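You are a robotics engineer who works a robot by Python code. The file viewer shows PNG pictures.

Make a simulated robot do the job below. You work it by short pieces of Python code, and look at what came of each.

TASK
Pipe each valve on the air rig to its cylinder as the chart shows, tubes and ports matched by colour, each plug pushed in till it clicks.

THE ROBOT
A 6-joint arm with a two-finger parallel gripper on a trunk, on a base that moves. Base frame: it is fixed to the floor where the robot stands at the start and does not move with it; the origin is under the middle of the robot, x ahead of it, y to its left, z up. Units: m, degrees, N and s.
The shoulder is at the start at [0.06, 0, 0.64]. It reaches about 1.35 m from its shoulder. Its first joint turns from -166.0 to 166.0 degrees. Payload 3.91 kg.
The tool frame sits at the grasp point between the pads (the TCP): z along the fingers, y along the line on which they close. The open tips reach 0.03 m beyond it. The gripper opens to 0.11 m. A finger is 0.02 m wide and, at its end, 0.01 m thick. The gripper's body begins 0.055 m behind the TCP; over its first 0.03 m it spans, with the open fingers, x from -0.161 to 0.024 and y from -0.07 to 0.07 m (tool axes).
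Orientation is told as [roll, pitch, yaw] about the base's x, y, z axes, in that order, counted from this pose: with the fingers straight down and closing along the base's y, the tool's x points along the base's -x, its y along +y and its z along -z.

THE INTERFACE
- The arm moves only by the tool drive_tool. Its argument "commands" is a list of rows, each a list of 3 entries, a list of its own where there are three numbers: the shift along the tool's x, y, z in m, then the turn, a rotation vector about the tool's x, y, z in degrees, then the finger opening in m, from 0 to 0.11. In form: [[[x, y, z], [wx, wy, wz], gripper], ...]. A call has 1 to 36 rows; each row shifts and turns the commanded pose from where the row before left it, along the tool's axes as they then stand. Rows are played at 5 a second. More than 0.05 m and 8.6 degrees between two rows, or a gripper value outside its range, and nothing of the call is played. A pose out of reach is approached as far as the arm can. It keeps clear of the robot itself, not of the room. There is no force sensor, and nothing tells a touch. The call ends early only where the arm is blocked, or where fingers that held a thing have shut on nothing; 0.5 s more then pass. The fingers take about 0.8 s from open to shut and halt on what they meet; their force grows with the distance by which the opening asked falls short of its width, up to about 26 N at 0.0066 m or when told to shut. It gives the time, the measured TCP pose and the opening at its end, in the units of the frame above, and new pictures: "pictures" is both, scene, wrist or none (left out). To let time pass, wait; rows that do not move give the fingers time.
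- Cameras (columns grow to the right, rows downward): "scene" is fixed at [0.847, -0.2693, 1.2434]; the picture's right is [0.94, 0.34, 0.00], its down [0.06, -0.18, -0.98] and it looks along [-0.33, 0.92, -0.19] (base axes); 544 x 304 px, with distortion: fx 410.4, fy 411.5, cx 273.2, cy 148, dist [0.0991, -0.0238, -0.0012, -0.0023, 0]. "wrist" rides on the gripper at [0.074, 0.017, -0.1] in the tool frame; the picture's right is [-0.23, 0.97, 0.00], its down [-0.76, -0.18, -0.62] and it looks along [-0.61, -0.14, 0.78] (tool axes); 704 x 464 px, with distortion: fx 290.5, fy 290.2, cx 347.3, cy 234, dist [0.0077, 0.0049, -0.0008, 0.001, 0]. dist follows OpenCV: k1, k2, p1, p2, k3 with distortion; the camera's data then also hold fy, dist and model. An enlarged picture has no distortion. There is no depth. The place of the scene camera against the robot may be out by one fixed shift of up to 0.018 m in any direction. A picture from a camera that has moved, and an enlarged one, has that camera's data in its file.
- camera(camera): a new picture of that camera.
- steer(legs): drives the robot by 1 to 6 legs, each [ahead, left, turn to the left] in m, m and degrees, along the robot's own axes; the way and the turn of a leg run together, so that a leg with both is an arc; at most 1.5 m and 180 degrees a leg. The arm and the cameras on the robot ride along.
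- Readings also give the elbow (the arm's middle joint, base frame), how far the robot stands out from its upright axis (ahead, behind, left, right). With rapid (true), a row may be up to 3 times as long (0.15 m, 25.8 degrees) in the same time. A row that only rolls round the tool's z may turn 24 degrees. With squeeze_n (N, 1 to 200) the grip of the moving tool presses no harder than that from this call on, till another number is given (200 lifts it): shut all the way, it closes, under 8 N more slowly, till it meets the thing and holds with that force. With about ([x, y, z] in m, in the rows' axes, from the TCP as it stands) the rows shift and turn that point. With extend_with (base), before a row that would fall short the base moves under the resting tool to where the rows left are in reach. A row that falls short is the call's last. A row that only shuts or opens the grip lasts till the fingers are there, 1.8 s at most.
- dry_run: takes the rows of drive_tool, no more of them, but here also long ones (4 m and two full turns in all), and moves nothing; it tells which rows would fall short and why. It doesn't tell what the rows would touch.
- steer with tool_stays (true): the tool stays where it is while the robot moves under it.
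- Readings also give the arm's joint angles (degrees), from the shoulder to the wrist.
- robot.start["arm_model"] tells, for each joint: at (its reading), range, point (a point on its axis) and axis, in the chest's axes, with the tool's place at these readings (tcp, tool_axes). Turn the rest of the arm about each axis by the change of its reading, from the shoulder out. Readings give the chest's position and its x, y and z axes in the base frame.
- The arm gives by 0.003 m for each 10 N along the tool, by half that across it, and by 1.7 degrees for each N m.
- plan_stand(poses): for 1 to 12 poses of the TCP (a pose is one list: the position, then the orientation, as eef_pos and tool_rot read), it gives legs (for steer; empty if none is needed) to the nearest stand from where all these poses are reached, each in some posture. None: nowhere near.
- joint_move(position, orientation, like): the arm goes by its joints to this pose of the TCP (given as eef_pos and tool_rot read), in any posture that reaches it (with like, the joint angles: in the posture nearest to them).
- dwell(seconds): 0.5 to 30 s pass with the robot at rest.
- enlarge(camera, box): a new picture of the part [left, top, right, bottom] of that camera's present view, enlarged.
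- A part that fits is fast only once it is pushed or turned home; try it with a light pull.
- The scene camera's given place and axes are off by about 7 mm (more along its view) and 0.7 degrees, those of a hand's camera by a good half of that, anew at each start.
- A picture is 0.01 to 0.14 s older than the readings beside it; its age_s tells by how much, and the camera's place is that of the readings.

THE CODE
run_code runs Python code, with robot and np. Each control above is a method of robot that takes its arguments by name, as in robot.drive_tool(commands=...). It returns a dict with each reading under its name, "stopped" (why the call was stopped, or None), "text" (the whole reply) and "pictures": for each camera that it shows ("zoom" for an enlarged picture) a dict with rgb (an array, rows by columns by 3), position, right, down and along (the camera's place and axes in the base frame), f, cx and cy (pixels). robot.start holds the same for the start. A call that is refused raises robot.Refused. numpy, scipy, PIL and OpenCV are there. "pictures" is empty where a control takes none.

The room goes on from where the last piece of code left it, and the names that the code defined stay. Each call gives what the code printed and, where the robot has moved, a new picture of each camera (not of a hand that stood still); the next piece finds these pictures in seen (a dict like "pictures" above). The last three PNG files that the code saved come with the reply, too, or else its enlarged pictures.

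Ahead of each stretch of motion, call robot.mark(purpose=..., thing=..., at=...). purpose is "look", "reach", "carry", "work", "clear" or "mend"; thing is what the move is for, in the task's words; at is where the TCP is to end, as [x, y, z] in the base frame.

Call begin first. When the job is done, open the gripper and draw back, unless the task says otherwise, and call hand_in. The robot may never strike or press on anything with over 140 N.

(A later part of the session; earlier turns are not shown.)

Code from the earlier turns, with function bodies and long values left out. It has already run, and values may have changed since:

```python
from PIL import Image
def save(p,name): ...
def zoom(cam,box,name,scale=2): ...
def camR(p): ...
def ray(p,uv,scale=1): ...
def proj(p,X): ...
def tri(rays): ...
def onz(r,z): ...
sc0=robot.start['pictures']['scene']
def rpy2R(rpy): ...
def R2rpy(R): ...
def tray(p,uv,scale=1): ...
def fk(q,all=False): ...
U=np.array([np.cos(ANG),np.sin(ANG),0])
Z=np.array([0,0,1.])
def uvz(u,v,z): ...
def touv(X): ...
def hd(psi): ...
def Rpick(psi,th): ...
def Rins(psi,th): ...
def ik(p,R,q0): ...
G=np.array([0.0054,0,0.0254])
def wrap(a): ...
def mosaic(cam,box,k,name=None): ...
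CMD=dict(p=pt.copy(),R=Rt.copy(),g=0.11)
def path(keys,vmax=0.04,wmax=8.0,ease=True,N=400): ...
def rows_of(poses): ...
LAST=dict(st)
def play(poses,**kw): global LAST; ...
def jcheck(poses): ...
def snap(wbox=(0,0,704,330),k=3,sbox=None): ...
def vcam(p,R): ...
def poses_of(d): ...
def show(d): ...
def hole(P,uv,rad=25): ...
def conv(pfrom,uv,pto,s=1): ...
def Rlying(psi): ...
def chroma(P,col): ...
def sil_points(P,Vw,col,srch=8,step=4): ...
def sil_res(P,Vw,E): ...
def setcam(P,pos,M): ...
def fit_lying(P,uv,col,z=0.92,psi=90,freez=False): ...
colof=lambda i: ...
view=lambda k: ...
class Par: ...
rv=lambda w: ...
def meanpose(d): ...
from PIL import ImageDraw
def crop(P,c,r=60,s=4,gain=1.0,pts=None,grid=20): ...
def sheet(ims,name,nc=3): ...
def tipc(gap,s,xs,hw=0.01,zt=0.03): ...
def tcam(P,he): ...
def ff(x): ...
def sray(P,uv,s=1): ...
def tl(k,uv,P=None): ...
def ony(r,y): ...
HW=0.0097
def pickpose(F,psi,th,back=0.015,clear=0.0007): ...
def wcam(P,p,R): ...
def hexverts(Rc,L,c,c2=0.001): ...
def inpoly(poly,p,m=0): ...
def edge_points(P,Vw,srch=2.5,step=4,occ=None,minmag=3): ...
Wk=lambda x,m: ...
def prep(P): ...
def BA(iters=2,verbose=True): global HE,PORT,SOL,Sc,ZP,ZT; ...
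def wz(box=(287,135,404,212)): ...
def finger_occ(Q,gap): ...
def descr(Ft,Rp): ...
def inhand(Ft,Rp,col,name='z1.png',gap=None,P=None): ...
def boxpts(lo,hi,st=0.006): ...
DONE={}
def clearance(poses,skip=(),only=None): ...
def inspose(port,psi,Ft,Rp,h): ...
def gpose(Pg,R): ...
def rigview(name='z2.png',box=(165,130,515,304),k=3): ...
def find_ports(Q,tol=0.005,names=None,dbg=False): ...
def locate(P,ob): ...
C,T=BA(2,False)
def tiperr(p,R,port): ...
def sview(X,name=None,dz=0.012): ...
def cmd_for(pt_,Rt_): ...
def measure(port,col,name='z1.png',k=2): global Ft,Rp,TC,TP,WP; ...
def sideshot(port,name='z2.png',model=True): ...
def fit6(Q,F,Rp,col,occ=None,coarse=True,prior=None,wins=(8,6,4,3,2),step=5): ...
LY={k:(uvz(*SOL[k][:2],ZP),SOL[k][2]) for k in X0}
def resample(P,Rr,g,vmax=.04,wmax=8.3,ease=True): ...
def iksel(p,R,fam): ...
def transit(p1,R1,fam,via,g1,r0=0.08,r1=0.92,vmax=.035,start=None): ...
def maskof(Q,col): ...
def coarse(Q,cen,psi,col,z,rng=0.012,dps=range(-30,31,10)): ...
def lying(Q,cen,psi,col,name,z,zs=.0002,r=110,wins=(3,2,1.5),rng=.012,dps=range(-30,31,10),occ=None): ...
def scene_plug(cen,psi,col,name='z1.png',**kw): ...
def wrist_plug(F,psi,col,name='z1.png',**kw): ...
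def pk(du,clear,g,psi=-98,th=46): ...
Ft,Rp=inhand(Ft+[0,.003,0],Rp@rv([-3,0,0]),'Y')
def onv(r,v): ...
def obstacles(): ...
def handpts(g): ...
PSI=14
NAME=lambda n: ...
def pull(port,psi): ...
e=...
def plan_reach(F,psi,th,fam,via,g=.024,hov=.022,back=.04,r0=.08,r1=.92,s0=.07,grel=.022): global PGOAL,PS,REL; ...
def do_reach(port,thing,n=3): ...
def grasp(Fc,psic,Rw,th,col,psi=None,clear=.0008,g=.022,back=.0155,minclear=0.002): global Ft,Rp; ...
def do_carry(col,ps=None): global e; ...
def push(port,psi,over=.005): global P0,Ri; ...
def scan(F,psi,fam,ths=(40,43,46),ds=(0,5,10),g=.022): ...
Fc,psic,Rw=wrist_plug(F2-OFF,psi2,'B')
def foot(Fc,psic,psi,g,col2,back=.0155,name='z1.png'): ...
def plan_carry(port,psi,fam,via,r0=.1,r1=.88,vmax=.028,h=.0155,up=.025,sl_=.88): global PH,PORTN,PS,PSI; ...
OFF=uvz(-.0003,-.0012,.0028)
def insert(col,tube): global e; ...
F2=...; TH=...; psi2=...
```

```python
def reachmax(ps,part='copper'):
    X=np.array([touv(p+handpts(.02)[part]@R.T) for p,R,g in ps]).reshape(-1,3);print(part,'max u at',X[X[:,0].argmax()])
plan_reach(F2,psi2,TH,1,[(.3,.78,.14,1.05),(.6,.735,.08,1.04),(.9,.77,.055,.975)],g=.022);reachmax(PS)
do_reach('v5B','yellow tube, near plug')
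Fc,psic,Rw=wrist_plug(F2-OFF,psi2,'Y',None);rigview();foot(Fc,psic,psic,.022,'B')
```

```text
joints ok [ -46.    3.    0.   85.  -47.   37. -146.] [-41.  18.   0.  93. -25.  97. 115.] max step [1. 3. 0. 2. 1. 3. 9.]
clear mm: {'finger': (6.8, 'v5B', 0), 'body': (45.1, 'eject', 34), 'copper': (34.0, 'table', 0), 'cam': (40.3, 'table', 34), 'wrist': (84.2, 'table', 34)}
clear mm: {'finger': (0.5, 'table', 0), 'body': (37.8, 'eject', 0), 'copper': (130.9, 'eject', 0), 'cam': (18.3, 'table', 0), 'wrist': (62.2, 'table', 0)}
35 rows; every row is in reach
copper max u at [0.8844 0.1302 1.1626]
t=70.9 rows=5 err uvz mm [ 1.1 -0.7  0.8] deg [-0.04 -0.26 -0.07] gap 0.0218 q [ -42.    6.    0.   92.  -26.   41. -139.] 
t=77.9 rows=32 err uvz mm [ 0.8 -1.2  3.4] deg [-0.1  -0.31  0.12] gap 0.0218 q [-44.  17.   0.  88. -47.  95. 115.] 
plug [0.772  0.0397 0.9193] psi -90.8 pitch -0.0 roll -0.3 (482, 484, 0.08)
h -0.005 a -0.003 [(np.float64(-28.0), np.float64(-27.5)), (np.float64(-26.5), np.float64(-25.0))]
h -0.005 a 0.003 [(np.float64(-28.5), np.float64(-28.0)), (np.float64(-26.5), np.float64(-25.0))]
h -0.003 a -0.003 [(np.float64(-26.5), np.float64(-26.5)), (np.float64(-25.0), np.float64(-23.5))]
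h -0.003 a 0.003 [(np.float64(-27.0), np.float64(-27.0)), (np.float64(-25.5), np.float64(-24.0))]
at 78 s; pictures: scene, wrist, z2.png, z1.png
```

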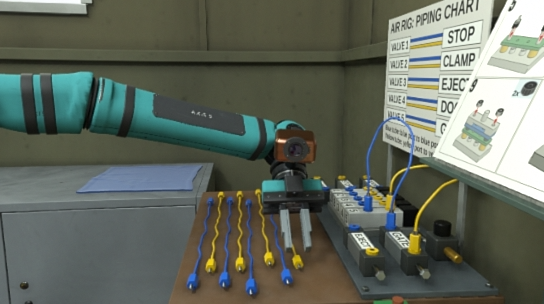

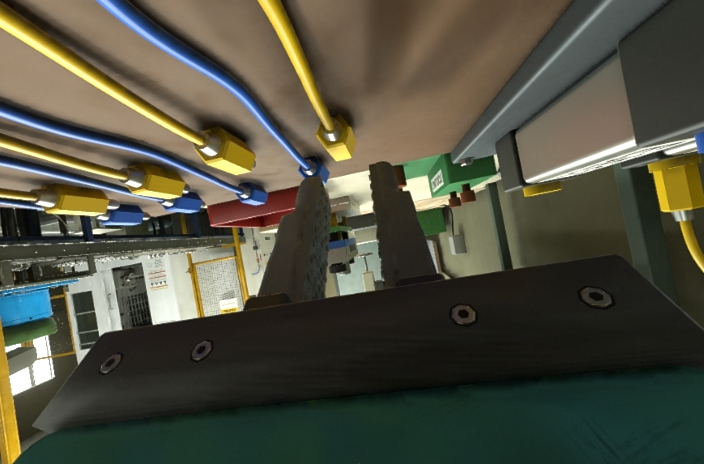

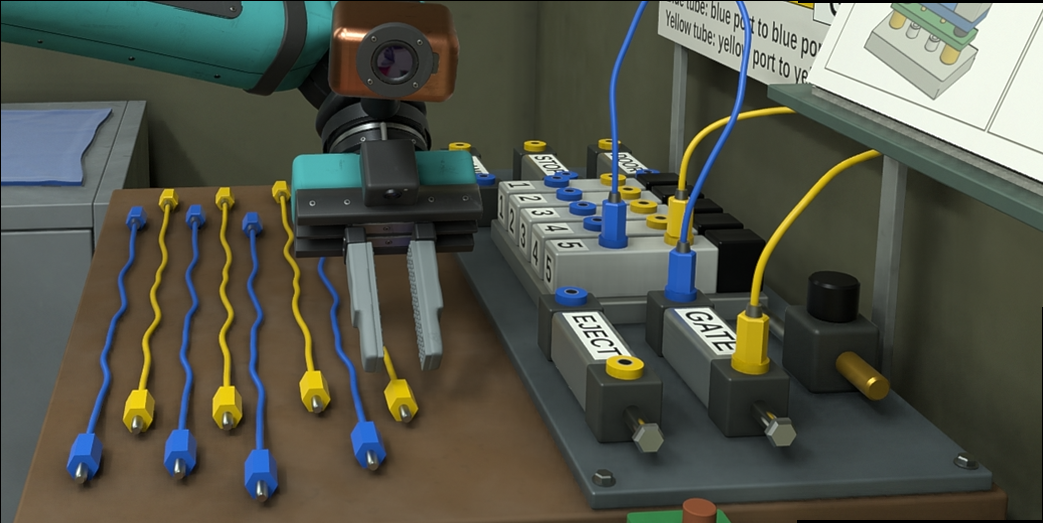

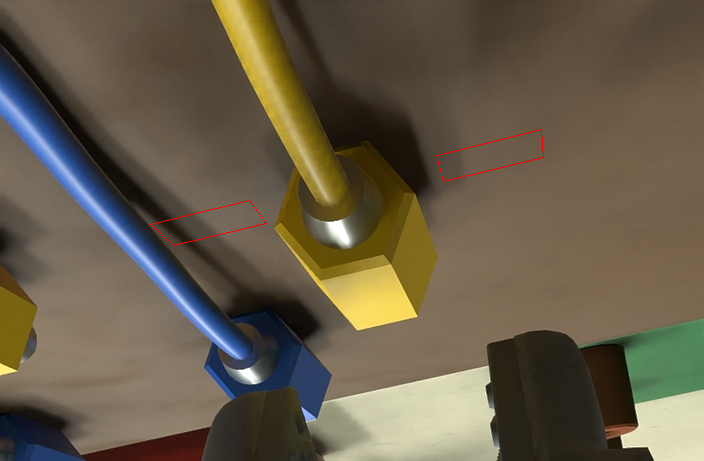

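```python
def grasp(Fc,psic,Rw,th,col,psi=None,clear=.0008,g=.022,back=.0155,minclear=0.002,dy=0):
    global Ft,Rp
    psi=psic if psi is None else psi
    gp=Fc-hd(psic)*back+Rpick(psi,th)[:,1]*dy;p,R=pickpose(gp+hd(psi)*.015,psi,th,clear=clear)
    if clearance([(p+OFF+Z*.003,R,g)])<minclear: print('NOT MOVED');return False
    h=CMD['p'][2]-p[2];g=g if abs(g-CMD['g'])>=.003 else CMD['g']
    play([(p+Z*max(h*.7,.014),R,g),(p+Z*.006,R,g),(p+Z*.001,R,g),(p,R,g),(p,R,0)])
    F_=R.T@(gp+hd(psi)*back-p);Ft,Rp=inhand(F_,R.T@Rlying(psi),col,gap=.0145);return True
if grasp(Fc,psic,Rw,38,'Y',dy=.001):
    plan_carry('v4Y',21,1,[(.2,.785,.11,.99),(.5,.87,.21,1.055),(.76,.955,.215,1.045)],r0=.08,r1=.8)
```

```text
clear mm: {'finger': (3.5, 'table', 0), 'body': (38.5, 'eject', 0), 'copper': (133.8, 'eject', 0), 'cam': (18.8, 'table', 0), 'wrist': (63.0, 'table', 0)}
t=79.4 rows=5 err uvz mm [-0.2  0.4  1.6] deg [0.   0.   0.07] gap 0.0145 q [-45.  18.   0.  90. -48.  94. 116.] 
in hand theta 37.94 side 0.34 roll 0.0 | back 16.6 depth 6.6 y -0.1 (207, 209, 0.06)
joints ok [-47.  18.   0.  65. -48.  49. 115.] [-37.  21.   0.  88.   8.  99. 170.] max step [1. 1. 0. 3. 4. 6. 5.]
clear mm: {'finger': (6.8, 'v5Y', 19), 'body': (44.0, 'eject', 0), 'copper': (41.3, 'eject', 19), 'cam': (27.2, 'table', 0), 'wrist': (71.5, 'table', 0)}
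clear mm: {'finger': (3.0, 'v5Y', 0), 'body': (36.9, 'v5B', 0), 'copper': (30.1, 'eject', 0), 'cam': (100.5, 'chart', 0), 'wrist': (82.7, 'v5B', 0)}
20 rows; q end [-37.  21.   0.  75.   8.  47. 167.]
at 79 s; pictures: scene, wrist, z1.png
```

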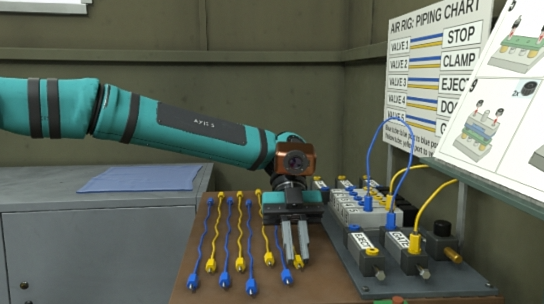

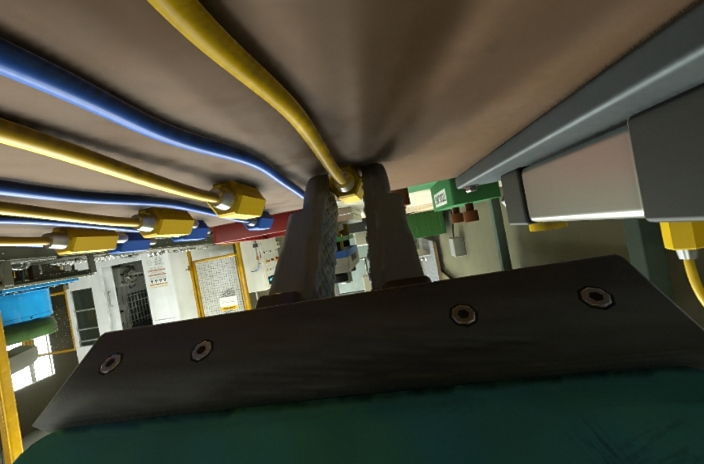

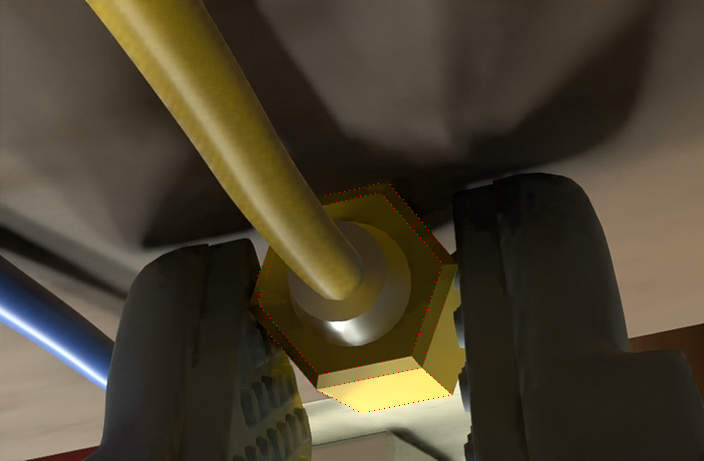

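```python
plan_carry('v4Y',22.5,1,[(.2,.785,.11,.99),(.5,.87,.21,1.055),(.76,.955,.212,1.045)],r0=.08,r1=.85)
robot.mark(purpose='carry',thing='yellow tube plug to '+NAME(PORTN),at=PH.tolist())
play(PS[:-3]);rigview(box=(200,90,515,304));
```

```text
joints ok [-47.  18.   0.  63. -48.  49. 115.] [-36.  22.   0.  88.   9.  99. 167.] max step [2. 1. 0. 4. 5. 6. 5.]
clear mm: {'finger': (6.5, 'v5Y', 18), 'body': (44.2, 'eject', 0), 'copper': (40.0, 'eject', 18), 'cam': (27.5, 'table', 0), 'wrist': (71.8, 'table', 0)}
clear mm: {'finger': (2.7, 'v5Y', 0), 'body': (36.7, 'v5B', 0), 'copper': (28.4, 'eject', 0), 'cam': (99.5, 'chart', 0), 'wrist': (82.5, 'v5B', 0)}
19 rows; q end [-36.  21.   0.  75.  10.  47. 165.]
t=83.2 rows=16 err uvz mm [-1.4  0.8  2.1] deg [0.07 0.07 0.06] gap 0.0145 q [-37.  20.   0.  70.   8.  53. 167.]
at 83 s; pictures: scene, wrist, z2.png
```

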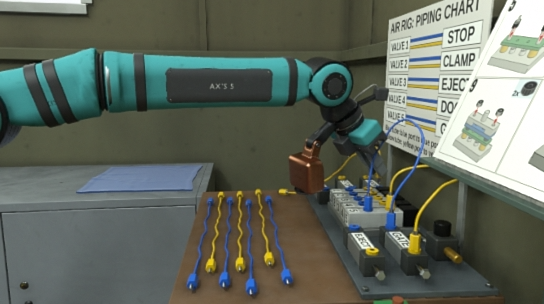

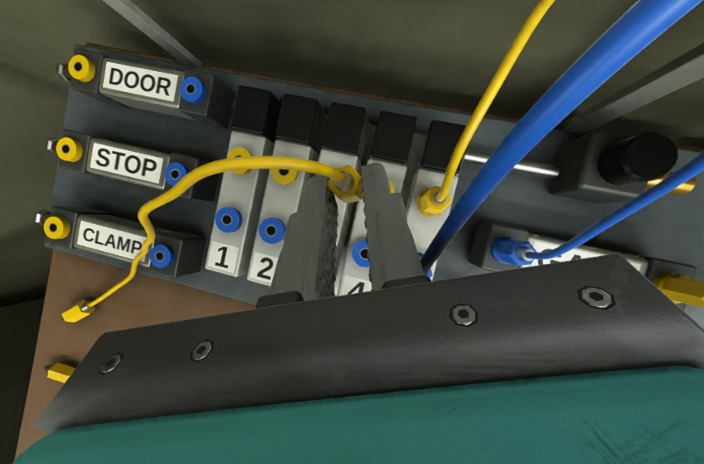

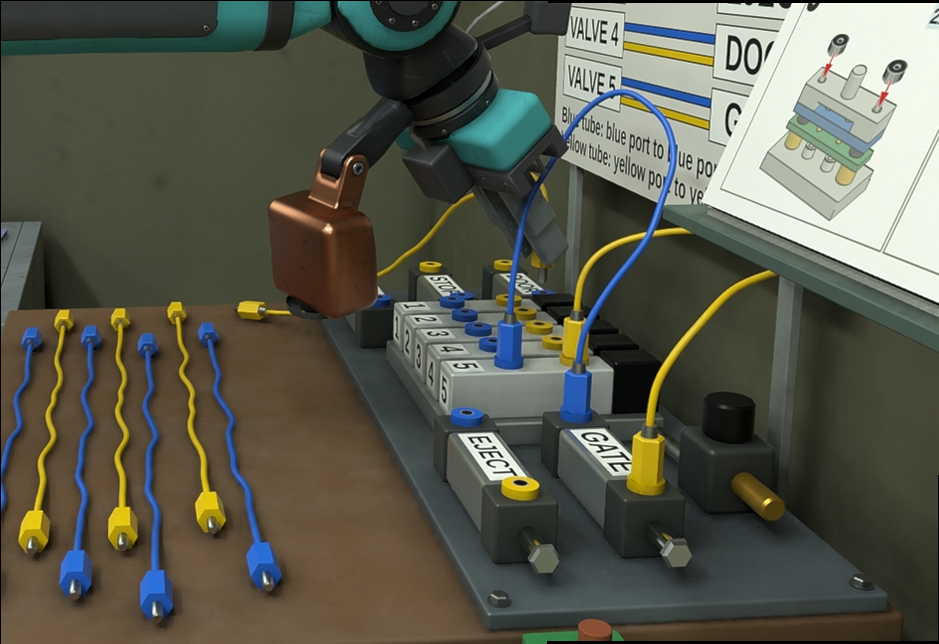

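```python
LY.pop((8,'f'))
cen=onz(sray(sc0,(283,192)),ZP);F2,psi2,_=scene_plug(cen,135,'Y');scan(F2,psi2,-1,ds=(0,6,12))
for s_ in (135,145,155,165):
    p,R=pickpose(uvz(.72,.43,ZP+.1),s_,43);print(s_,np.round(iksel(p,R,-1)))
```

```text
plug [0.7905 0.4738 0.9223] psi 153.6 pitch -0.4 roll 1.2 (53, 59, 0.1)
40 154 [  43.  118. -118.] clear mm: {'finger': (0.5, 'table', 0), 'body': (-3.2, 'clampY', 0), 'copper': (125.5, 'clampY', 0), 'cam': (-12.7, 'stop', 0), 'wrist': (19.7, 'clamp', 0)}
40 148 [  44.  113. -115.] clear mm: {'finger': (0.5, 'table', 0), 'body': (-3.2, 'clampY', 0), 'copper': (124.8, 'clampY', 0), 'cam': (-4.1, 'stop', 0), 'wrist': (18.6, 'clamp', 0)}
40 142 [  45.  108. -112.] clear mm: {'finger': (0.5, 'table', 0), 'body': (-3.2, 'clampY', 0), 'copper': (124.4, 'clampY', 0), 'cam': (-13.0, 'clamp', 0), 'wrist': (18.6, 'clamp', 0)}
43 154 [  40.  117. -119.] clear mm: {'finger': (0.5, 'table', 0), 'body': (0.7, 'clampY', 0), 'copper': (129.8, 'clampY', 0), 'cam': (-11.1, 'stop', 0), 'wrist': (25.1, 'clamp', 0)}
43 148 [  41.  112. -115.] clear mm: {'finger': (0.5, 'table', 0), 'body': (0.7, 'clampY', 0), 'copper': (128.9, 'clampY', 0), 'cam': (-3.2, 'clamp', 0), 'wrist': (24.9, 'clamp', 0)}
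43 142 [  43.  107. -112.] clear mm: {'finger': (0.5, 'table', 0), 'body': (0.7, 'clampY', 0), 'copper': (128.3, 'clampY', 0), 'cam': (-13.6, 'clamp', 0), 'wrist': (24.9, 'clamp', 0)}
46 154 [  37.  116. -119.] clear mm: {'finger': (0.6, 'table', 0), 'body': (4.6, 'clampY', 0), 'copper': (133.3, 'clamp', 0), 'cam': (-6.5, 'stop', 0), 'wrist': (31.0, 'clamp', 0)}
46 148 [  39.  111. -116.] clear mm: {'finger': (0.6, 'table', 0), 'body': (4.4, 'clampY', 0), 'copper': (132.5, 'clamp', 0), 'cam': (-4.7, 'clamp', 0), 'wrist': (31.0, 'clamp', 0)}
46 142 [  40.  106. -112.] clear mm: {'finger': (0.6, 'table', 0), 'body': (4.4, 'clampY', 0), 'copper': (131.8, 'clamp', 0), 'cam': (-7.4, 'clamp', 0), 'wrist': (31.0, 'clamp', 0)}
135 [ -48.   27.    0.   64.   45.  105. -107.]
145 [ -48.   30.    0.   59.   43.  113. -112.]
155 [ -50.   34.    0.   54.   40.  121. -118.]
165 [ -51.   37.    0.   48.   37.  128. -124.]
at 83 s; pictures: z1.png
```

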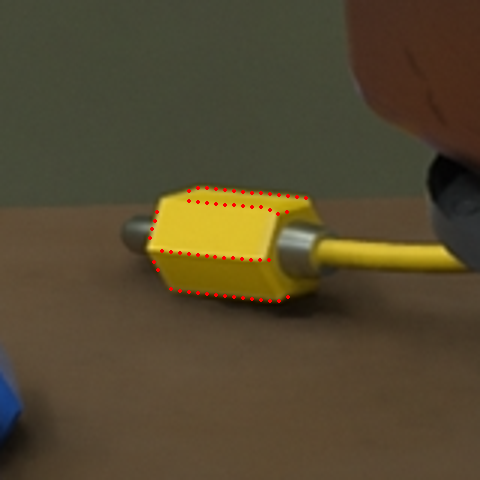

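```python
scan(F2,psi2,-1,ths=(52,),ds=(8,16,22))
do_carry('Y',PS[-3:])
```

```text
52 146 [  34.  107. -115.] clear mm: {'finger': (0.6, 'table', 0), 'body': (11.7, 'clampY', 0), 'copper': (138.1, 'plug6f', 0), 'cam': (5.0, 'clamp', 0), 'wrist': (42.5, 'clamp', 0)}
52 138 [  35.  101. -110.] clear mm: {'finger': (0.6, 'table', 0), 'body': (11.5, 'clampY', 0), 'copper': (137.4, 'clamp', 0), 'cam': (2.0, 'clampB', 0), 'wrist': (42.5, 'clamp', 0)}
52 132 [  36.   97. -106.] clear mm: {'finger': (0.6, 'table', 0), 'body': (11.5, 'clampY', 0), 'copper': (136.1, 'clamp', 0), 'cam': (0.3, 'clampB', 0), 'wrist': (42.5, 'clamp', 0)}
t=84.5 rows=3 err uvz mm [-0.7  0.7  2.6] deg [-0.18 -0.25 -0.04] gap 0.0145 q [-37.  20.   0.  74.   9.  49. 166.] 
in hand theta 38.35 side 0.34 roll -0.3 | back 16.6 depth 6.6 y -0.1 (209, 210, 0.09)
ports ['stopY', 'clampB', 'stopB', 'v1B', 'v2B', 'v4B', 'v2Y', 'v3Y'] maxres 1.0 | vs reading [ 0.4 -0.2 -0.1] [ 0.04  0.01 -0.04] | vs cmd [-0.3  0.3  2.7] [-0.07 -0.1  -0.09]
tip-port mm [-0.05  1.38  3.48] tilt [-0.28 -0.22]
at 85 s; pictures: scene, wrist, z1.png, z2.png, z3.png
```

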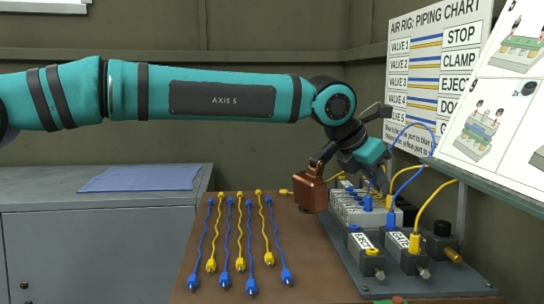

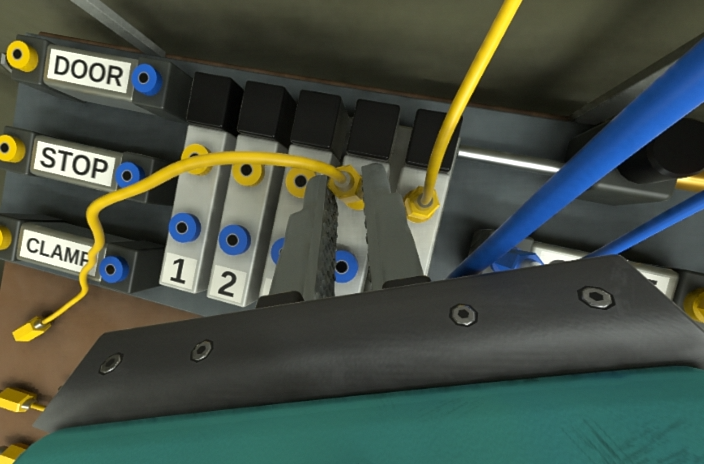

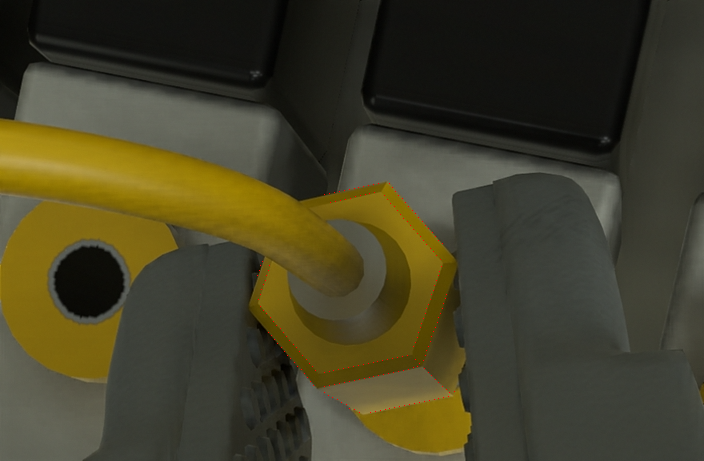

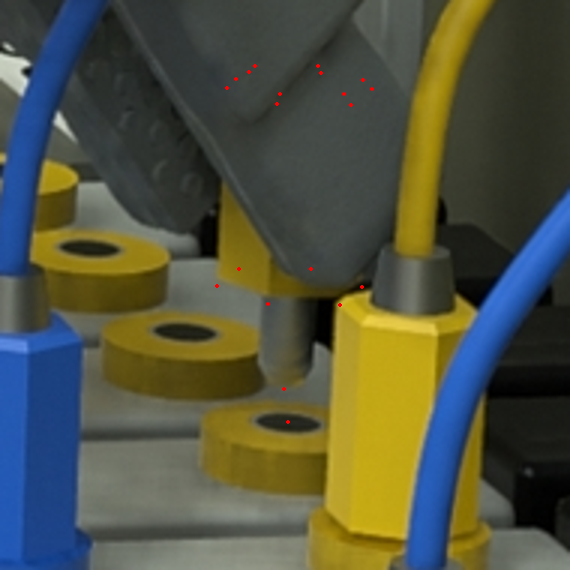

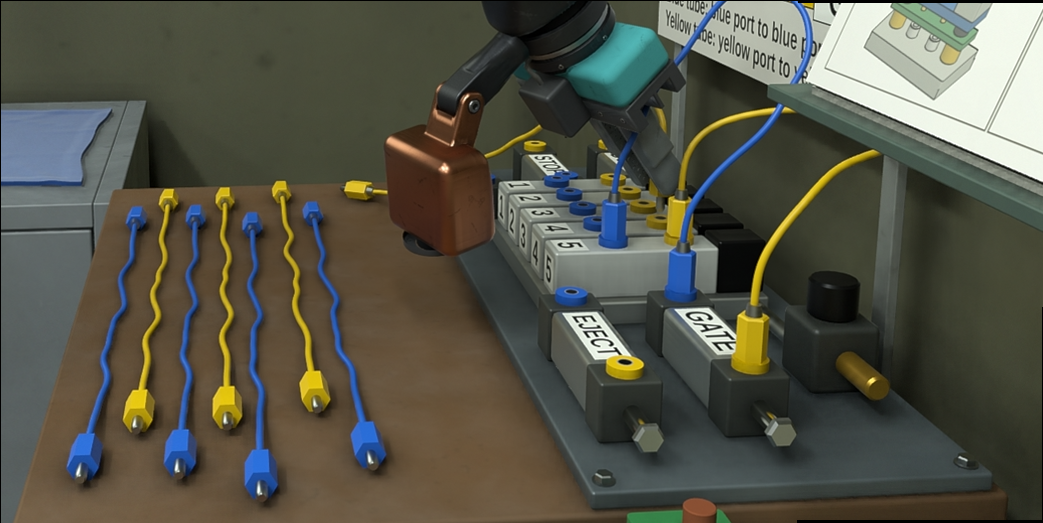

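```python
if insert('Y',8):
    F2,psi2,_=scene_plug(F2-hd(psi2)*.012,psi2,'Y','z3.png');scan(F2,psi2,-1,ths=(52,54),ds=(4,8,12))
```

```text
t=86.0 rows=5 err uvz mm [-1.4 -0.4  7.5] deg [-0.14 -0.41 -0.16] gap 0.0145 q [-36.  20.   0.  75.  10.  47. 165.] 
in hand theta 38.62 side 0.30 roll -0.3 | back 16.6 depth 6.6 y -0.1 (211, 212, 0.06)
ports ['clampB', 'v1B', 'v2B', 'v3B', 'v2Y', 'v3Y'] maxres 0.4 | vs reading [0.1 0.2 0.3] [-0.02 -0.02  0.01] | vs cmd [-1.2 -0.3  7.9] [-0.13 -0.28 -0.11]
tip-port mm [ -0.05  -0.37 -11.78] tilt [-0.09 -0.13]
t=86.7 rows=1 err uvz mm [0.1 0.2 0.4] deg [-0.33  0.05 -0.16] gap 0.0145 q [-36.  20.   0.  75.   9.  47. 165.] 
in hand theta 38.61 side 0.28 roll -0.3 | back 16.6 depth 6.6 y -0.1 (210, 212, 0.06)
ports ['clampB', 'v1B', 'v2B', 'v3B', 'v2Y', 'v3Y'] maxres 0.4 | vs reading [0.5 0.3 0.4] [-0.02  0.01  0.03] | vs cmd [0.2 0.3 0.7] [-0.24  0.03 -0.13]
tip-port mm [ -0.12  -0.37 -12.07] tilt [-0.41 -0.22]
seated and holds
plug [0.7918 0.4737 0.9223] psi 141.8 pitch -1.3 roll 0.3 (52, 59, 0.08)
52 138 [  35.  101. -110.] clear mm: {'finger': (0.6, 'table', 0), 'body': (11.4, 'clampY', 0), 'copper': (137.2, 'clamp', 0), 'cam': (2.0, 'clampB', 0), 'wrist': (42.5, 'clamp', 0)}
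52 134 [  36.   98. -107.] clear mm: {'finger': (0.6, 'table', 0), 'body': (11.4, 'clampY', 0), 'copper': (136.3, 'clamp', 0), 'cam': (0.3, 'clampB', 0), 'wrist': (42.5, 'clamp', 0)}
52 130 [  37.   96. -105.] clear mm: {'finger': (0.6, 'table', 0), 'body': (11.4, 'clampY', 0), 'copper': (135.4, 'clamp', 0), 'cam': (0.3, 'clampB', 0), 'wrist': (42.5, 'clamp', 0)}
54 138 [  34.  101. -110.] clear mm: {'finger': (0.6, 'table', 0), 'body': (13.6, 'clampY', 0), 'copper': (136.1, 'plug6f', 0), 'cam': (6.6, 'clampB', 0), 'wrist': (46.1, 'clamp', 0)}
54 134 [  34.   98. -107.] clear mm: {'finger': (0.6, 'table', 0), 'body': (13.6, 'clampY', 0), 'copper': (136.2, 'plug6f', 0), 'cam': (5.0, 'clampB', 0), 'wrist': (46.1, 'clamp', 0)}
54 130 [  35.   95. -104.] clear mm: {'finger': (0.6, 'table', 0), 'body': (13.6, 'clampY', 0), 'copper': (136.5, 'plug6f', 0), 'cam': (5.0, 'clampB', 0), 'wrist': (46.1, 'clamp', 0)}
at 87 s; pictures: scene, wrist, z1.png, z2.png, z3.png
```

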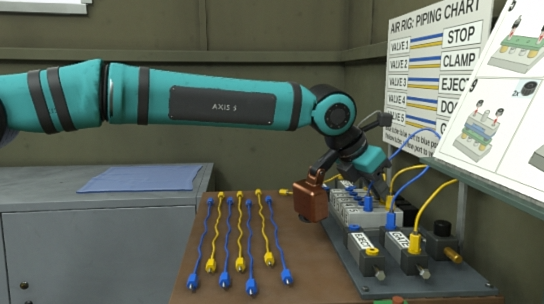

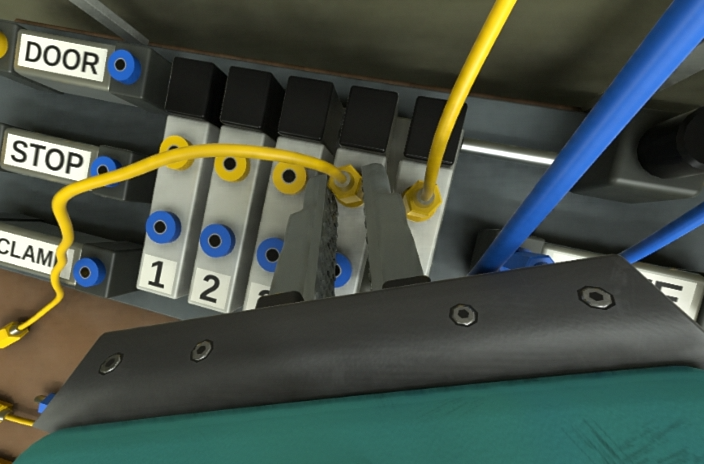

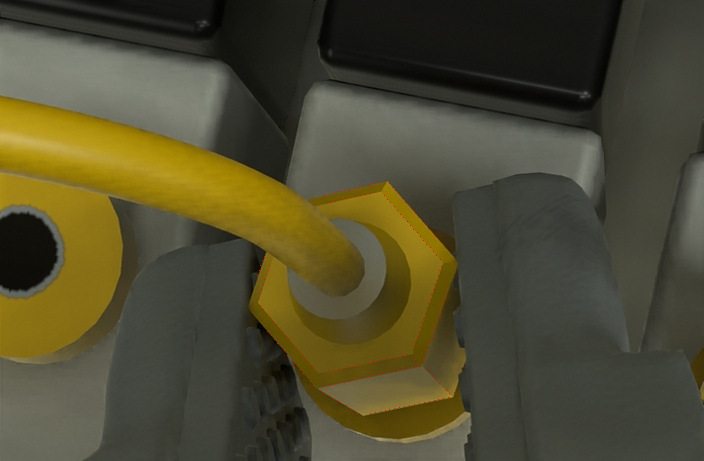

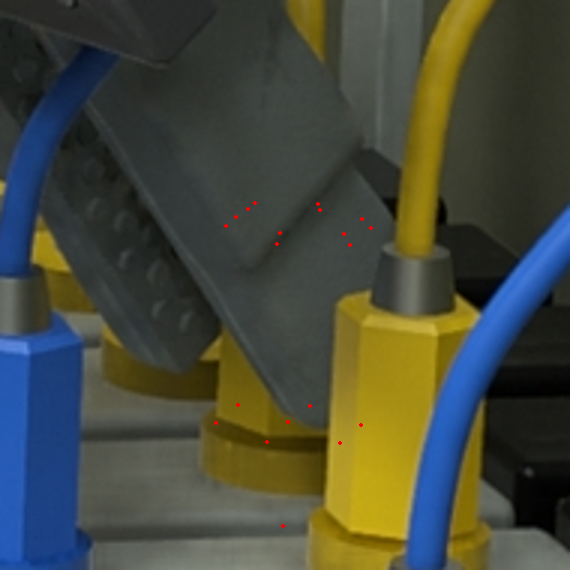

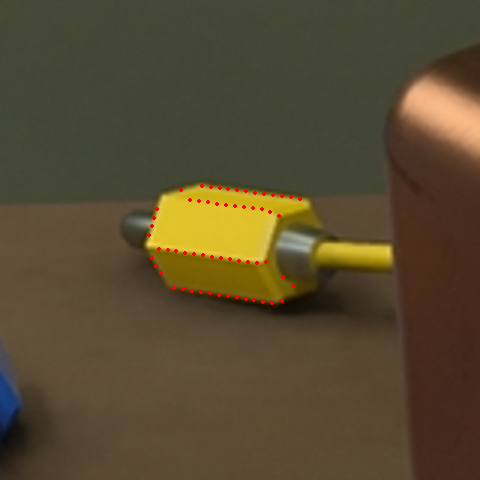

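```python
def nominal(th,back=.0165,depth=.0062):
    t=np.radians(th);a=np.array([-np.sin(t),0,np.cos(t)]);n=np.array([np.cos(t),0,np.sin(t)]);return np.array([HW,0,ZT])+a*back-n*depth,np.array([n,[0,1,0],a]).T
def scan_ins(port,th,psis,fam,back=.0165):
    for s_ in psis:
        p,R=inspose(PORT[port],s_,*nominal(th,back),0);print(port,th,s_,np.round(iksel(p,R,fam))[4:],end=' ');clearance([(p,R,.02)],skip=[port])
scan_ins('doorY',54,(-25,-32,-40,-50),-1,.018)
# chart and wall
print('post far',touv(tri([ray(C[2],(493,800)),sray(sc0,(389.5,160))])[0]))
for u_ in (1.07,1.09): print([touv((lambda o,d_:o+d_*(u_-o@U)/(d_@U))(*sray(sc0,uv))) for uv in [(389.5,160),(383,141),(389,19),(461,215)]])
print('cabinet',[touv(onz(sray(sc0,uv),.9)) for uv in [(213,163),(196,196)]],touv(tri([ray(C[2],(1885,432)),ray(C[3],(1477,574))])[0]))
```

```text
doorY 54 -25 [ -49.   67. -110.] clear mm: {'finger': (5.9, 'door', 0), 'body': (32.6, 'stop', 0), 'copper': (-11.5, 'plate', 0), 'cam': (96.6, 'chart', 0), 'wrist': (67.2, 'clampY', 0)}
doorY 54 -32 [ -51.   75. -107.] clear mm: {'finger': (5.9, 'door', 0), 'body': (37.3, 'stop', 0), 'copper': (-4.1, 'plate', 0), 'cam': (94.6, 'chart', 0), 'wrist': (74.3, 'clamp', 0)}
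doorY 54 -40 [ -52.   84. -106.] clear mm: {'finger': (5.9, 'door', 0), 'body': (45.7, 'stop', 0), 'copper': (8.5, 'table', 0), 'cam': (91.6, 'chart', 0), 'wrist': (82.5, 'clamp', 0)}
Traceback (most recent call last):
  File "code65", line 7, in <module>
    scan_ins('doorY',54,(-25,-32,-40,-50),-1,.018)
    ~~~~~~~~^^^^^^^^^^^^^^^^^^^^^^^^^^^^^^^^^^^^^^
  File "code65", line 6, in scan_ins
    p,R=inspose(PORT[port],s_,*nominal(th,back),0);print(port,th,s_,np.round(iksel(p,R,fam))[4:],end=' ');clearance([(p,R,.02)],skip=[port])
                                                                    ~~~~~~~~^^^^^^^^^^^^^^^^
TypeError: loop of ufunc does not support argument 0 of type NoneType which has no callable rint method
at 87 s; pictures: none, as the robot has not moved
```

```python
import io,contextlib
def quiet_clear(ps,skip=()):
    b=io.StringIO()
    with contextlib.redirect_stdout(b): clearance(ps,skip)
    d_=eval(b.getvalue().split('mm:')[1]);return ' '.join('%s:%.0f(%s)'%(k,v[0],v[1]) for k,v in d_.items() if v[0]<25)
def scan_ins(port,ths,psis,fam,back=.017):
  for th in ths:
    for s_ in psis:
        p,R=inspose(PORT[port],s_,*nominal(th,back),0);q=iksel(p,R,fam);print(port,th,s_,None if q is None else np.round(q)[3:],quiet_clear([(p,R,.02)],[port]))
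def scan(F,psi,fam,ths=(40,43,46),ds=(0,5,10),g=.022):
    for th in ths:
        for d_ in ds:
            s_=psi+d_*fam;p,R=pickpose(F-hd(psi)*.0155+hd(s_)*.015,s_,th);q=iksel(p,R,fam);print(th,round(s_),None if q is None else np.round(q)[3:],quiet_clear([(p,R,g)]))
scan_ins('doorY',(37,42,46),(0,-15,-25),-1)
scan_ins('doorB',(36,38),(10,0,-10),-1)
scan_ins('stopY',(44,48),(0,-15),-1)
scan_ins('stopB',(44,47),(5,-10),-1)
print('post far',touv(tri([ray(C[2],(493,800)),sray(sc0,(389.5,160))])[0]))
for u_ in (1.07,1.09): print([touv((lambda o,d_:o+d_*(u_-o@U)/(d_@U))(*sray(sc0,uv))) for uv in [(389.5,160),(383,141),(389,19),(461,215)]])
print('cabinet',touv(tri([ray(C[2],(1885,432)),ray(C[3],(1477,574))])[0]))
scan(F2,psi2,-1,ths=(43,),ds=(24,28,32))
```

```text
doorY 37 0 [  45.  -20.   64. -146.] finger:9(door) copper:3(clamp)
doorY 37 -15 [  37.  -27.   73. -131.] finger:9(door) copper:7(clamp)
doorY 37 -25 [  29.  -31.   82. -124.] finger:9(door) copper:24(clamp)
doorY 42 0 [  50.  -24.   57. -143.] finger:8(door) copper:-3(clamp)
doorY 42 -15 [  43.  -32.   68. -127.] finger:8(door) copper:-1(clamp)
doorY 42 -25 [  36.  -36.   77. -120.] finger:8(door) copper:19(plate)
doorY 46 0 [  54.  -28.   52. -139.] finger:7(door) copper:-5(clamp)
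doorY 46 -15 [  47.  -37.   64. -124.] finger:7(door) copper:-3(clamp)
doorY 46 -25 [  40.  -40.   73. -117.] finger:7(door) copper:6(plate)
doorB 36 10 [  57.   -9.   55. -164.] finger:9(door) copper:9(clamp)
doorB 36 0 [  56.  -17.   59. -151.] finger:9(door) copper:6(clamp)
doorB 36 -10 [  53.  -23.   63. -139.] finger:9(door) copper:5(clamp)
doorB 38 10 [  59.  -10.   52. -163.] finger:9(door) copper:4(clamp)
doorB 38 0 [  58.  -18.   56. -150.] finger:9(door) copper:2(clamp)
doorB 38 -10 [  55.  -24.   61. -138.] finger:9(door) copper:-0(clamp)
stopY 44 0 [  64.  -29.   51. -136.] finger:7(stop) copper:14(plug7f)
stopY 44 -15 [  59.  -37.   62. -120.] finger:7(stop) copper:19(table)
stopY 48 0 [  67.  -34.   47. -131.] finger:6(stop) copper:5(table)
stopY 48 -15 [  62.  -42.   59. -116.] finger:6(stop) copper:5(table)
stopB 44 5 [  74.  -22.   43. -148.] finger:7(stop) copper:19(table)
stopB 44 -10 [  71.  -34.   52. -128.] finger:7(stop) copper:8(plug7f)
stopB 47 5 [  76.  -25.   39. -145.] finger:6(stop) copper:8(table)
stopB 47 -10 [  73.  -37.   49. -124.] finger:6(stop) copper:1(plug7f)
post far [1.0505 0.3867 0.9977]
[array([1.07  , 0.4126, 1.0167]), array([1.07  , 0.4646, 1.0582]), array([1.07  , 0.4675, 1.3722]), array([1.07  , 0.0725, 0.9884])]
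[array([1.09  , 0.4633, 1.0056]), array([1.09  , 0.5178, 1.0492]), array([1.09  , 0.5209, 1.3788]), array([1.09  , 0.1062, 0.9758])]
cabinet [0.5851 0.9805 0.8977]
43 118 [  68.   47.   88. -100.] finger:0(table) body:4(clamp) cam:4(clamp)
43 114 [ 70.  47.  84. -98.] finger:0(table) body:4(clamp) cam:14(clamp)
43 110 [ 72.  48.  81. -96.] finger:0(table) body:4(clamp) cam:20(plate)
at 87 s; pictures: none, as the robot has not moved
```

```python
_obs2=obstacles
def obstacles():
    O=_obs2();O['chart']=([1.048,-.03,1.06],[1.07,.43,1.4]);O['post']=([1.048,.365,.9],[1.07,.40,1.1]);O['cabinet']=([-.3,.56,0],[.59,1.0,.92]);return O
TH=43;Fg=F2-hd(psi2)*.0155+hd(118)*.015
plan_reach(Fg,118,TH,-1,[(.3,.80,.17,1.10),(.6,.74,.33,1.08),(.9,.795,.455,.99)],g=.032,grel=.019,back=.06,s0=.1,r0=.12);reachmax(PS)
do_reach('v4Y','yellow tube, free plug')
Fc,psic,Rw=wrist_plug(F2-OFF,psi2,'Y');rigview();
```

```text
joints ok [-48.   6.   0.  63.  10.  48. -99.] [-35.  31.   0.  82.  47.  92. 164.] max step [1. 3. 0. 2. 1. 2. 9.]
clear mm: {'finger': (0.8, 'v5Y', 0), 'body': (26.5, 'clamp', 37), 'copper': (43.0, 'eject', 0), 'cam': (8.4, 'clamp', 37), 'wrist': (46.0, 'clampB', 37)}
clear mm: {'finger': (0.5, 'table', 0), 'body': (4.5, 'clamp', 0), 'copper': (126.7, 'clamp', 0), 'cam': (4.0, 'clamp', 0), 'wrist': (25.7, 'clampB', 0)}
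38 rows; every row is in reach
copper max u at [0.9133 0.3    1.1846]
t=88.5 rows=5 err uvz mm [1.2 0.5 3.1] deg [-0.27 -0.32 -0.14] gap 0.0189 q [-36.  14.   0.  77.   9.  51. 165.] 
t=96.2 rows=35 err uvz mm [ 0.4 -0.6  2.4] deg [0.06 0.11 0.07] gap 0.0317 q [-48.  31.   0.  66.  47.  89. -99.] 
plug [0.7938 0.4733 0.9208] psi 130.8 pitch -0.6 roll 0.3 (161, 257, 0.35)
at 96 s; pictures: scene, wrist, z1.png, z2.png
```

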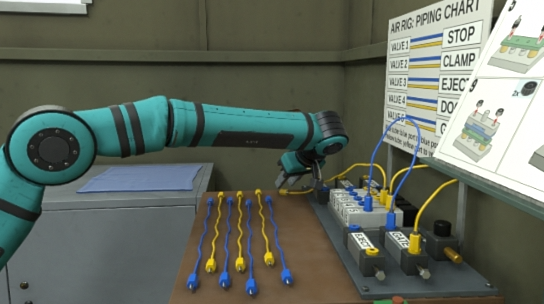

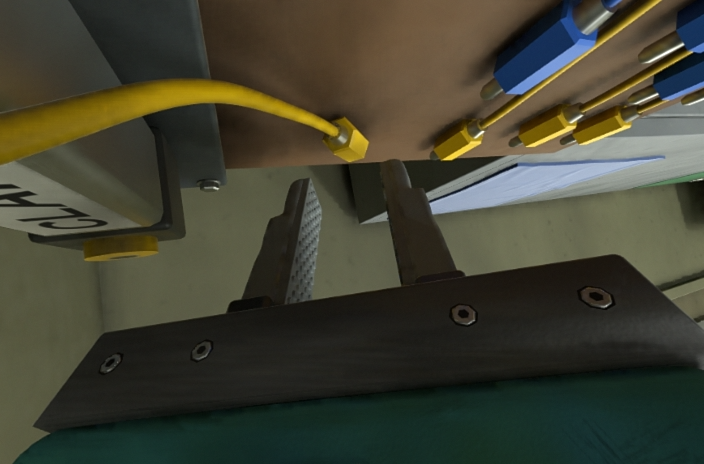

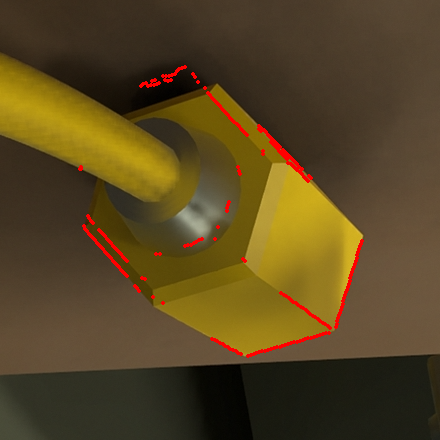

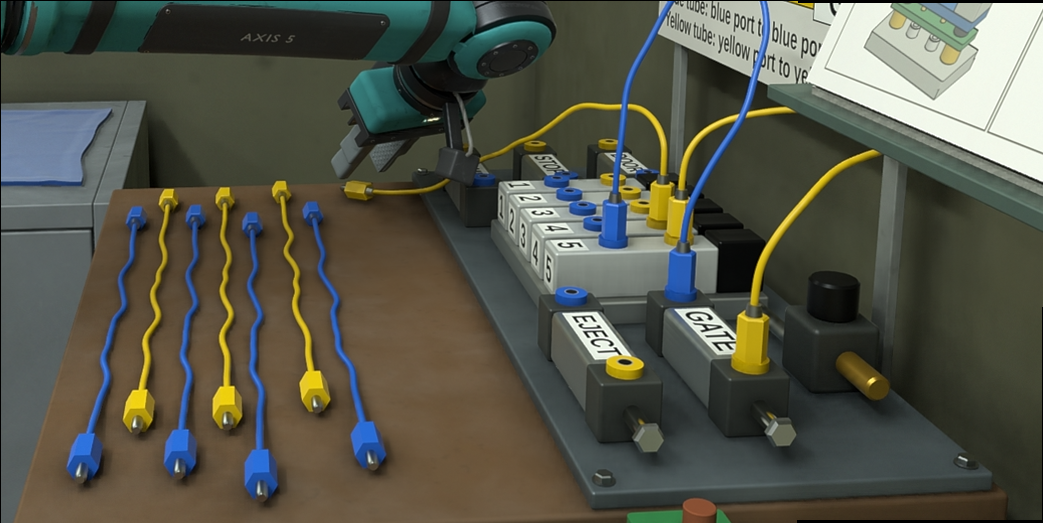

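```python
def lying(Q,cen,psi,col,name,z,zs=.0002,r=110,wins=(3,2,1.5),rng=.012,dps=range(-30,31,10),occ=None):
    best=None;rs=np.random.RandomState(0);xs=coarse(Q,cen,psi,col,z,rng,dps);c=touv(cen)
    starts=[(x,0,0) for x in xs[:2]]+[(np.array([c[0],c[1],psi]),0,0)]
    for k in range(45):
        if k<3: x,dz,ro=starts[k];c_=uvz(x[0],x[1],z);ps_=x[2]
        else:
            x=xs[k%len(xs)];c_=uvz(x[0],x[1],z);w=c_-Q['position'];w/=np.linalg.norm(w)
            c_=c_+w*rs.randn()*min(zs*2,.006)+rs.randn(3)*[.0006,.0006,0];ps_=(x[2] if k%2 else psi)+rs.randn()*6;ro=0 if k<20 else rs.uniform(-30,30)
        o=fit6(Q,c_+hd(ps_)*.012,Rlying(ps_)@rv([0,0,ro]),col,occ,False,prior=[.005,.005,zs,10,2,5],wins=wins,step=4 if zs>.001 else 3)
        if best is None or o[3][0]>best[3][0]: best=o
        if best[3][0]>.88*best[3][1] and best[3][0]>(200 if zs>.001 else 45): break
    F,Rw,E,q=best;a=touv(Rw[:,2]);psi=np.degrees(np.arctan2(a[1],a[0]));print('plug',touv(F),'psi %.1f pitch %.1f roll %.1f'%(psi,np.degrees(np.arcsin(a[2])),np.degrees(np.arcsin(Rw[2,1]))),q,'tries',k+1)
    if name: crop(Q,proj(Q,F-Rw[:,2]*.012)[0],r,max(1,240//r),1,E[:,2:],grid=0).save(name)
    return F,psi,Rw
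Fc,psic,Rw=wrist_plug(F2-OFF,psi2,'Y');scan(Fc+OFF,psic,-1,ths=(43,44),ds=(18,21,24))
```

```text
plug [0.7939 0.4733 0.9207] psi 129.9 pitch -2.3 roll 0.2 (128, 204, 0.35) tries 45
43 112 [ 71.  47.  83. -97.] finger:2(table) body:6(clamp) cam:21(plate)
43 109 [ 73.  48.  80. -96.] finger:2(table) body:6(clamp) cam:23(plate)
43 106 [ 74.  48.  78. -94.] finger:2(table) body:6(clamp)
44 112 [ 71.  46.  83. -97.] finger:2(table) body:7(clamp) cam:21(clamp)
44 109 [ 72.  47.  80. -95.] finger:2(table) body:7(clamp)
44 106 [ 74.  47.  78. -93.] finger:2(table) body:7(clamp)
at 96 s; pictures: z1.png
```

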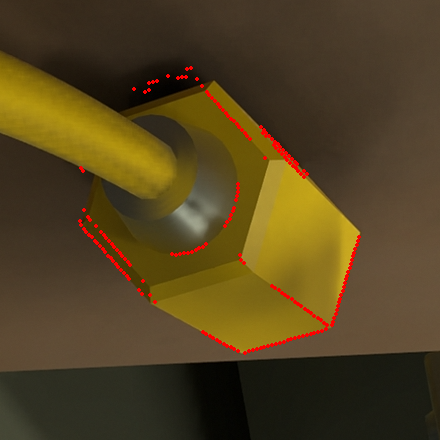

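```python
def lying(Q,cen,psi,col,name,z,zs=.0002,r=110,wins=(3,2,1.5),rng=.012,dps=range(-30,31,10),occ=None):
    best=None;rs=np.random.RandomState(0);xs=coarse(Q,cen,psi,col,z,rng,dps);c=touv(cen);near=zs>.001
    starts=xs[:2]+[np.array([c[0],c[1],psi])]
    for k in range(45):
        pi=ro=0
        if k<3: x=starts[k];c_=uvz(x[0],x[1],z);ps_=x[2]
        else:
            x=xs[k%len(xs)];c_=uvz(x[0],x[1],z);w=c_-Q['position'];w/=np.linalg.norm(w)
            c_=c_+w*rs.randn()*min(zs*2,.006)+rs.randn(3)*[.0006,.0006,0];ps_=(x[2] if k%2 else psi)+rs.randn()*6;ro=0 if k<20 else rs.uniform(-30,30);pi=rs.uniform(-3,12)*near
        o=fit6(Q,c_+hd(ps_)*.012-Z*np.radians(pi)*.012,Rlying(ps_)@rv([0,pi,0])@rv([0,0,ro]),col,occ,near and k%3==0,prior=[.005,.005,zs,10,8 if near else 2,8],wins=wins,step=4 if near else 3)
        if best is None or o[3][0]>best[3][0]: best=o
        if best[3][0]>.88*best[3][1] and best[3][0]>(180 if near else 45): break
    F,Rw,E,q=best;a=touv(Rw[:,2]);psi=np.degrees(np.arctan2(a[1],a[0]));print('plug',touv(F),'psi %.1f pitch %.1f roll %.1f'%(psi,np.degrees(np.arcsin(a[2])),np.degrees(np.arcsin(Rw[2,1]))),q,'tries',k+1)
    if name: crop(Q,proj(Q,F-Rw[:,2]*.012)[0],r,max(1,240//r),1,E[:,2:],grid=0).save(name)
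    return F,psi,Rw
Fc,psic,Rw=wrist_plug(F2-OFF,psi2,'Y');scene_plug(F2-hd(psi2)*.012,psi2,'Y','z3.png');scan(Fc+OFF,psic,-1,ths=(43,44),ds=(18,21,24))
```

```text
plug [0.794  0.4733 0.9206] psi 127.6 pitch -6.2 roll -0.2 (348, 348, 0.09) tries 1
plug [0.7917 0.4737 0.9223] psi 142.2 pitch -1.4 roll 0.4 (50, 56, 0.09) tries 1
43 110 [ 72.  48.  81. -96.] finger:2(table) body:6(clamp) cam:22(plate)
43 107 [ 74.  48.  78. -94.] finger:2(table) body:6(clamp)
43 104 [ 75.  48.  76. -93.] finger:2(table) body:6(clamp)
44 110 [ 72.  47.  81. -96.] finger:2(table) body:7(clamp) cam:24(plate)
44 107 [ 73.  47.  78. -94.] finger:2(table) body:7(clamp)
44 104 [ 75.  47.  76. -92.] finger:2(table) body:7(clamp)
at 96 s; pictures: z1.png, z3.png
```

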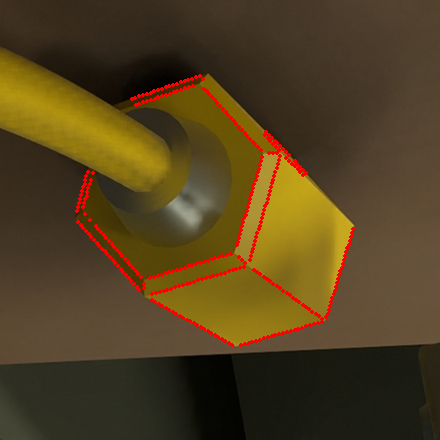

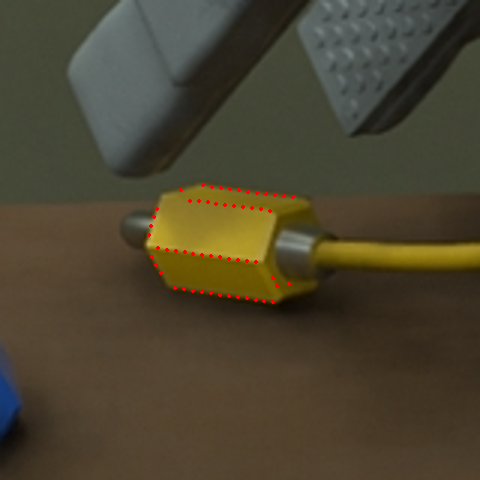

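```python
def inhand(Ft,Rp,col,name='z1.png',gap=None,P=None):
    P=P or wz();Q=tcam(P,HE);occ=finger_occ(Q,(gap or LAST['finger_gap']));best=None;rs=np.random.RandomState(1)
    for k in range(30):
        dR=np.eye(3) if k<2 else rv([rs.randn()*2,rs.randn()*4,0 if k<15 else rs.uniform(-30,30)])
        c=Ft-Rp[:,2]*.016+(rs.randn(3)*.0008 if k>1 else 0)
        o=fit6(Q,c+(Rp@dR)[:,2]*.016,Rp@dR,col,occ,k%2==1)
        if best is None or o[3][0]>best[3][0]: best=o
        if best[3][0]>0.88*best[3][1] and best[3][0]>120: break
    Ft,Rp,E,q=best;print('in hand',descr(Ft,Rp),q,'POOR FIT' if k==29 else '')
    im=Image.fromarray(P['rgb']);dr=ImageDraw.Draw(im)
    for e_ in E: dr.point((e_[2],e_[3]),fill='red')
    if name: im.save(name)
    return Ft,Rp
if grasp(Fc-Z*.0005,psic,Rw,43,'Y',psi=116,g=.027):
    plan_carry('doorY',-22,-1,[(.25,.82,.44,1.0),(.6,.93,.42,1.055)],r0=.1,r1=.85)
```

```text
clear mm: {'finger': (4.3, 'table', 0), 'body': (8.3, 'clamp', 0), 'copper': (129.9, 'clamp', 0), 'cam': (12.5, 'clamp', 0), 'wrist': (29.8, 'clampB', 0)}
t=97.7 rows=5 err uvz mm [-0.1  0.   1.7] deg [ 0.03 -0.06  0.23] gap 0.0147 q [ -48.   30.    0.   70.   47.   86. -100.] 
in hand theta 37.62 side -0.17 roll 1.0 | back 15.3 depth 7.6 y -0.1 (205, 207, 0.05) 
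joints ok [ -58.   30.    0.   21.  -30.   81. -129.] [-47.  51.   0.  68.  47.  96. -97.] max step [1. 4. 0. 6. 7. 3. 4.]
clear mm: {'finger': (14.8, 'table', 0), 'body': (18.8, 'clamp', 0), 'copper': (24.0, 'clamp', 16), 'cam': (16.4, 'clamp', 0), 'wrist': (38.9, 'clampB', 0)}
clear mm: {'finger': (7.1, 'door', 0), 'body': (55.7, 'stopY', 0), 'copper': (14.7, 'clamp', 0), 'cam': (37.0, 'chart', 0), 'wrist': (82.6, 'chart', 0)}
17 rows; q end [ -58.   47.    0.   33.  -31.   78. -125.]
at 98 s; pictures: scene, wrist, z1.png
```

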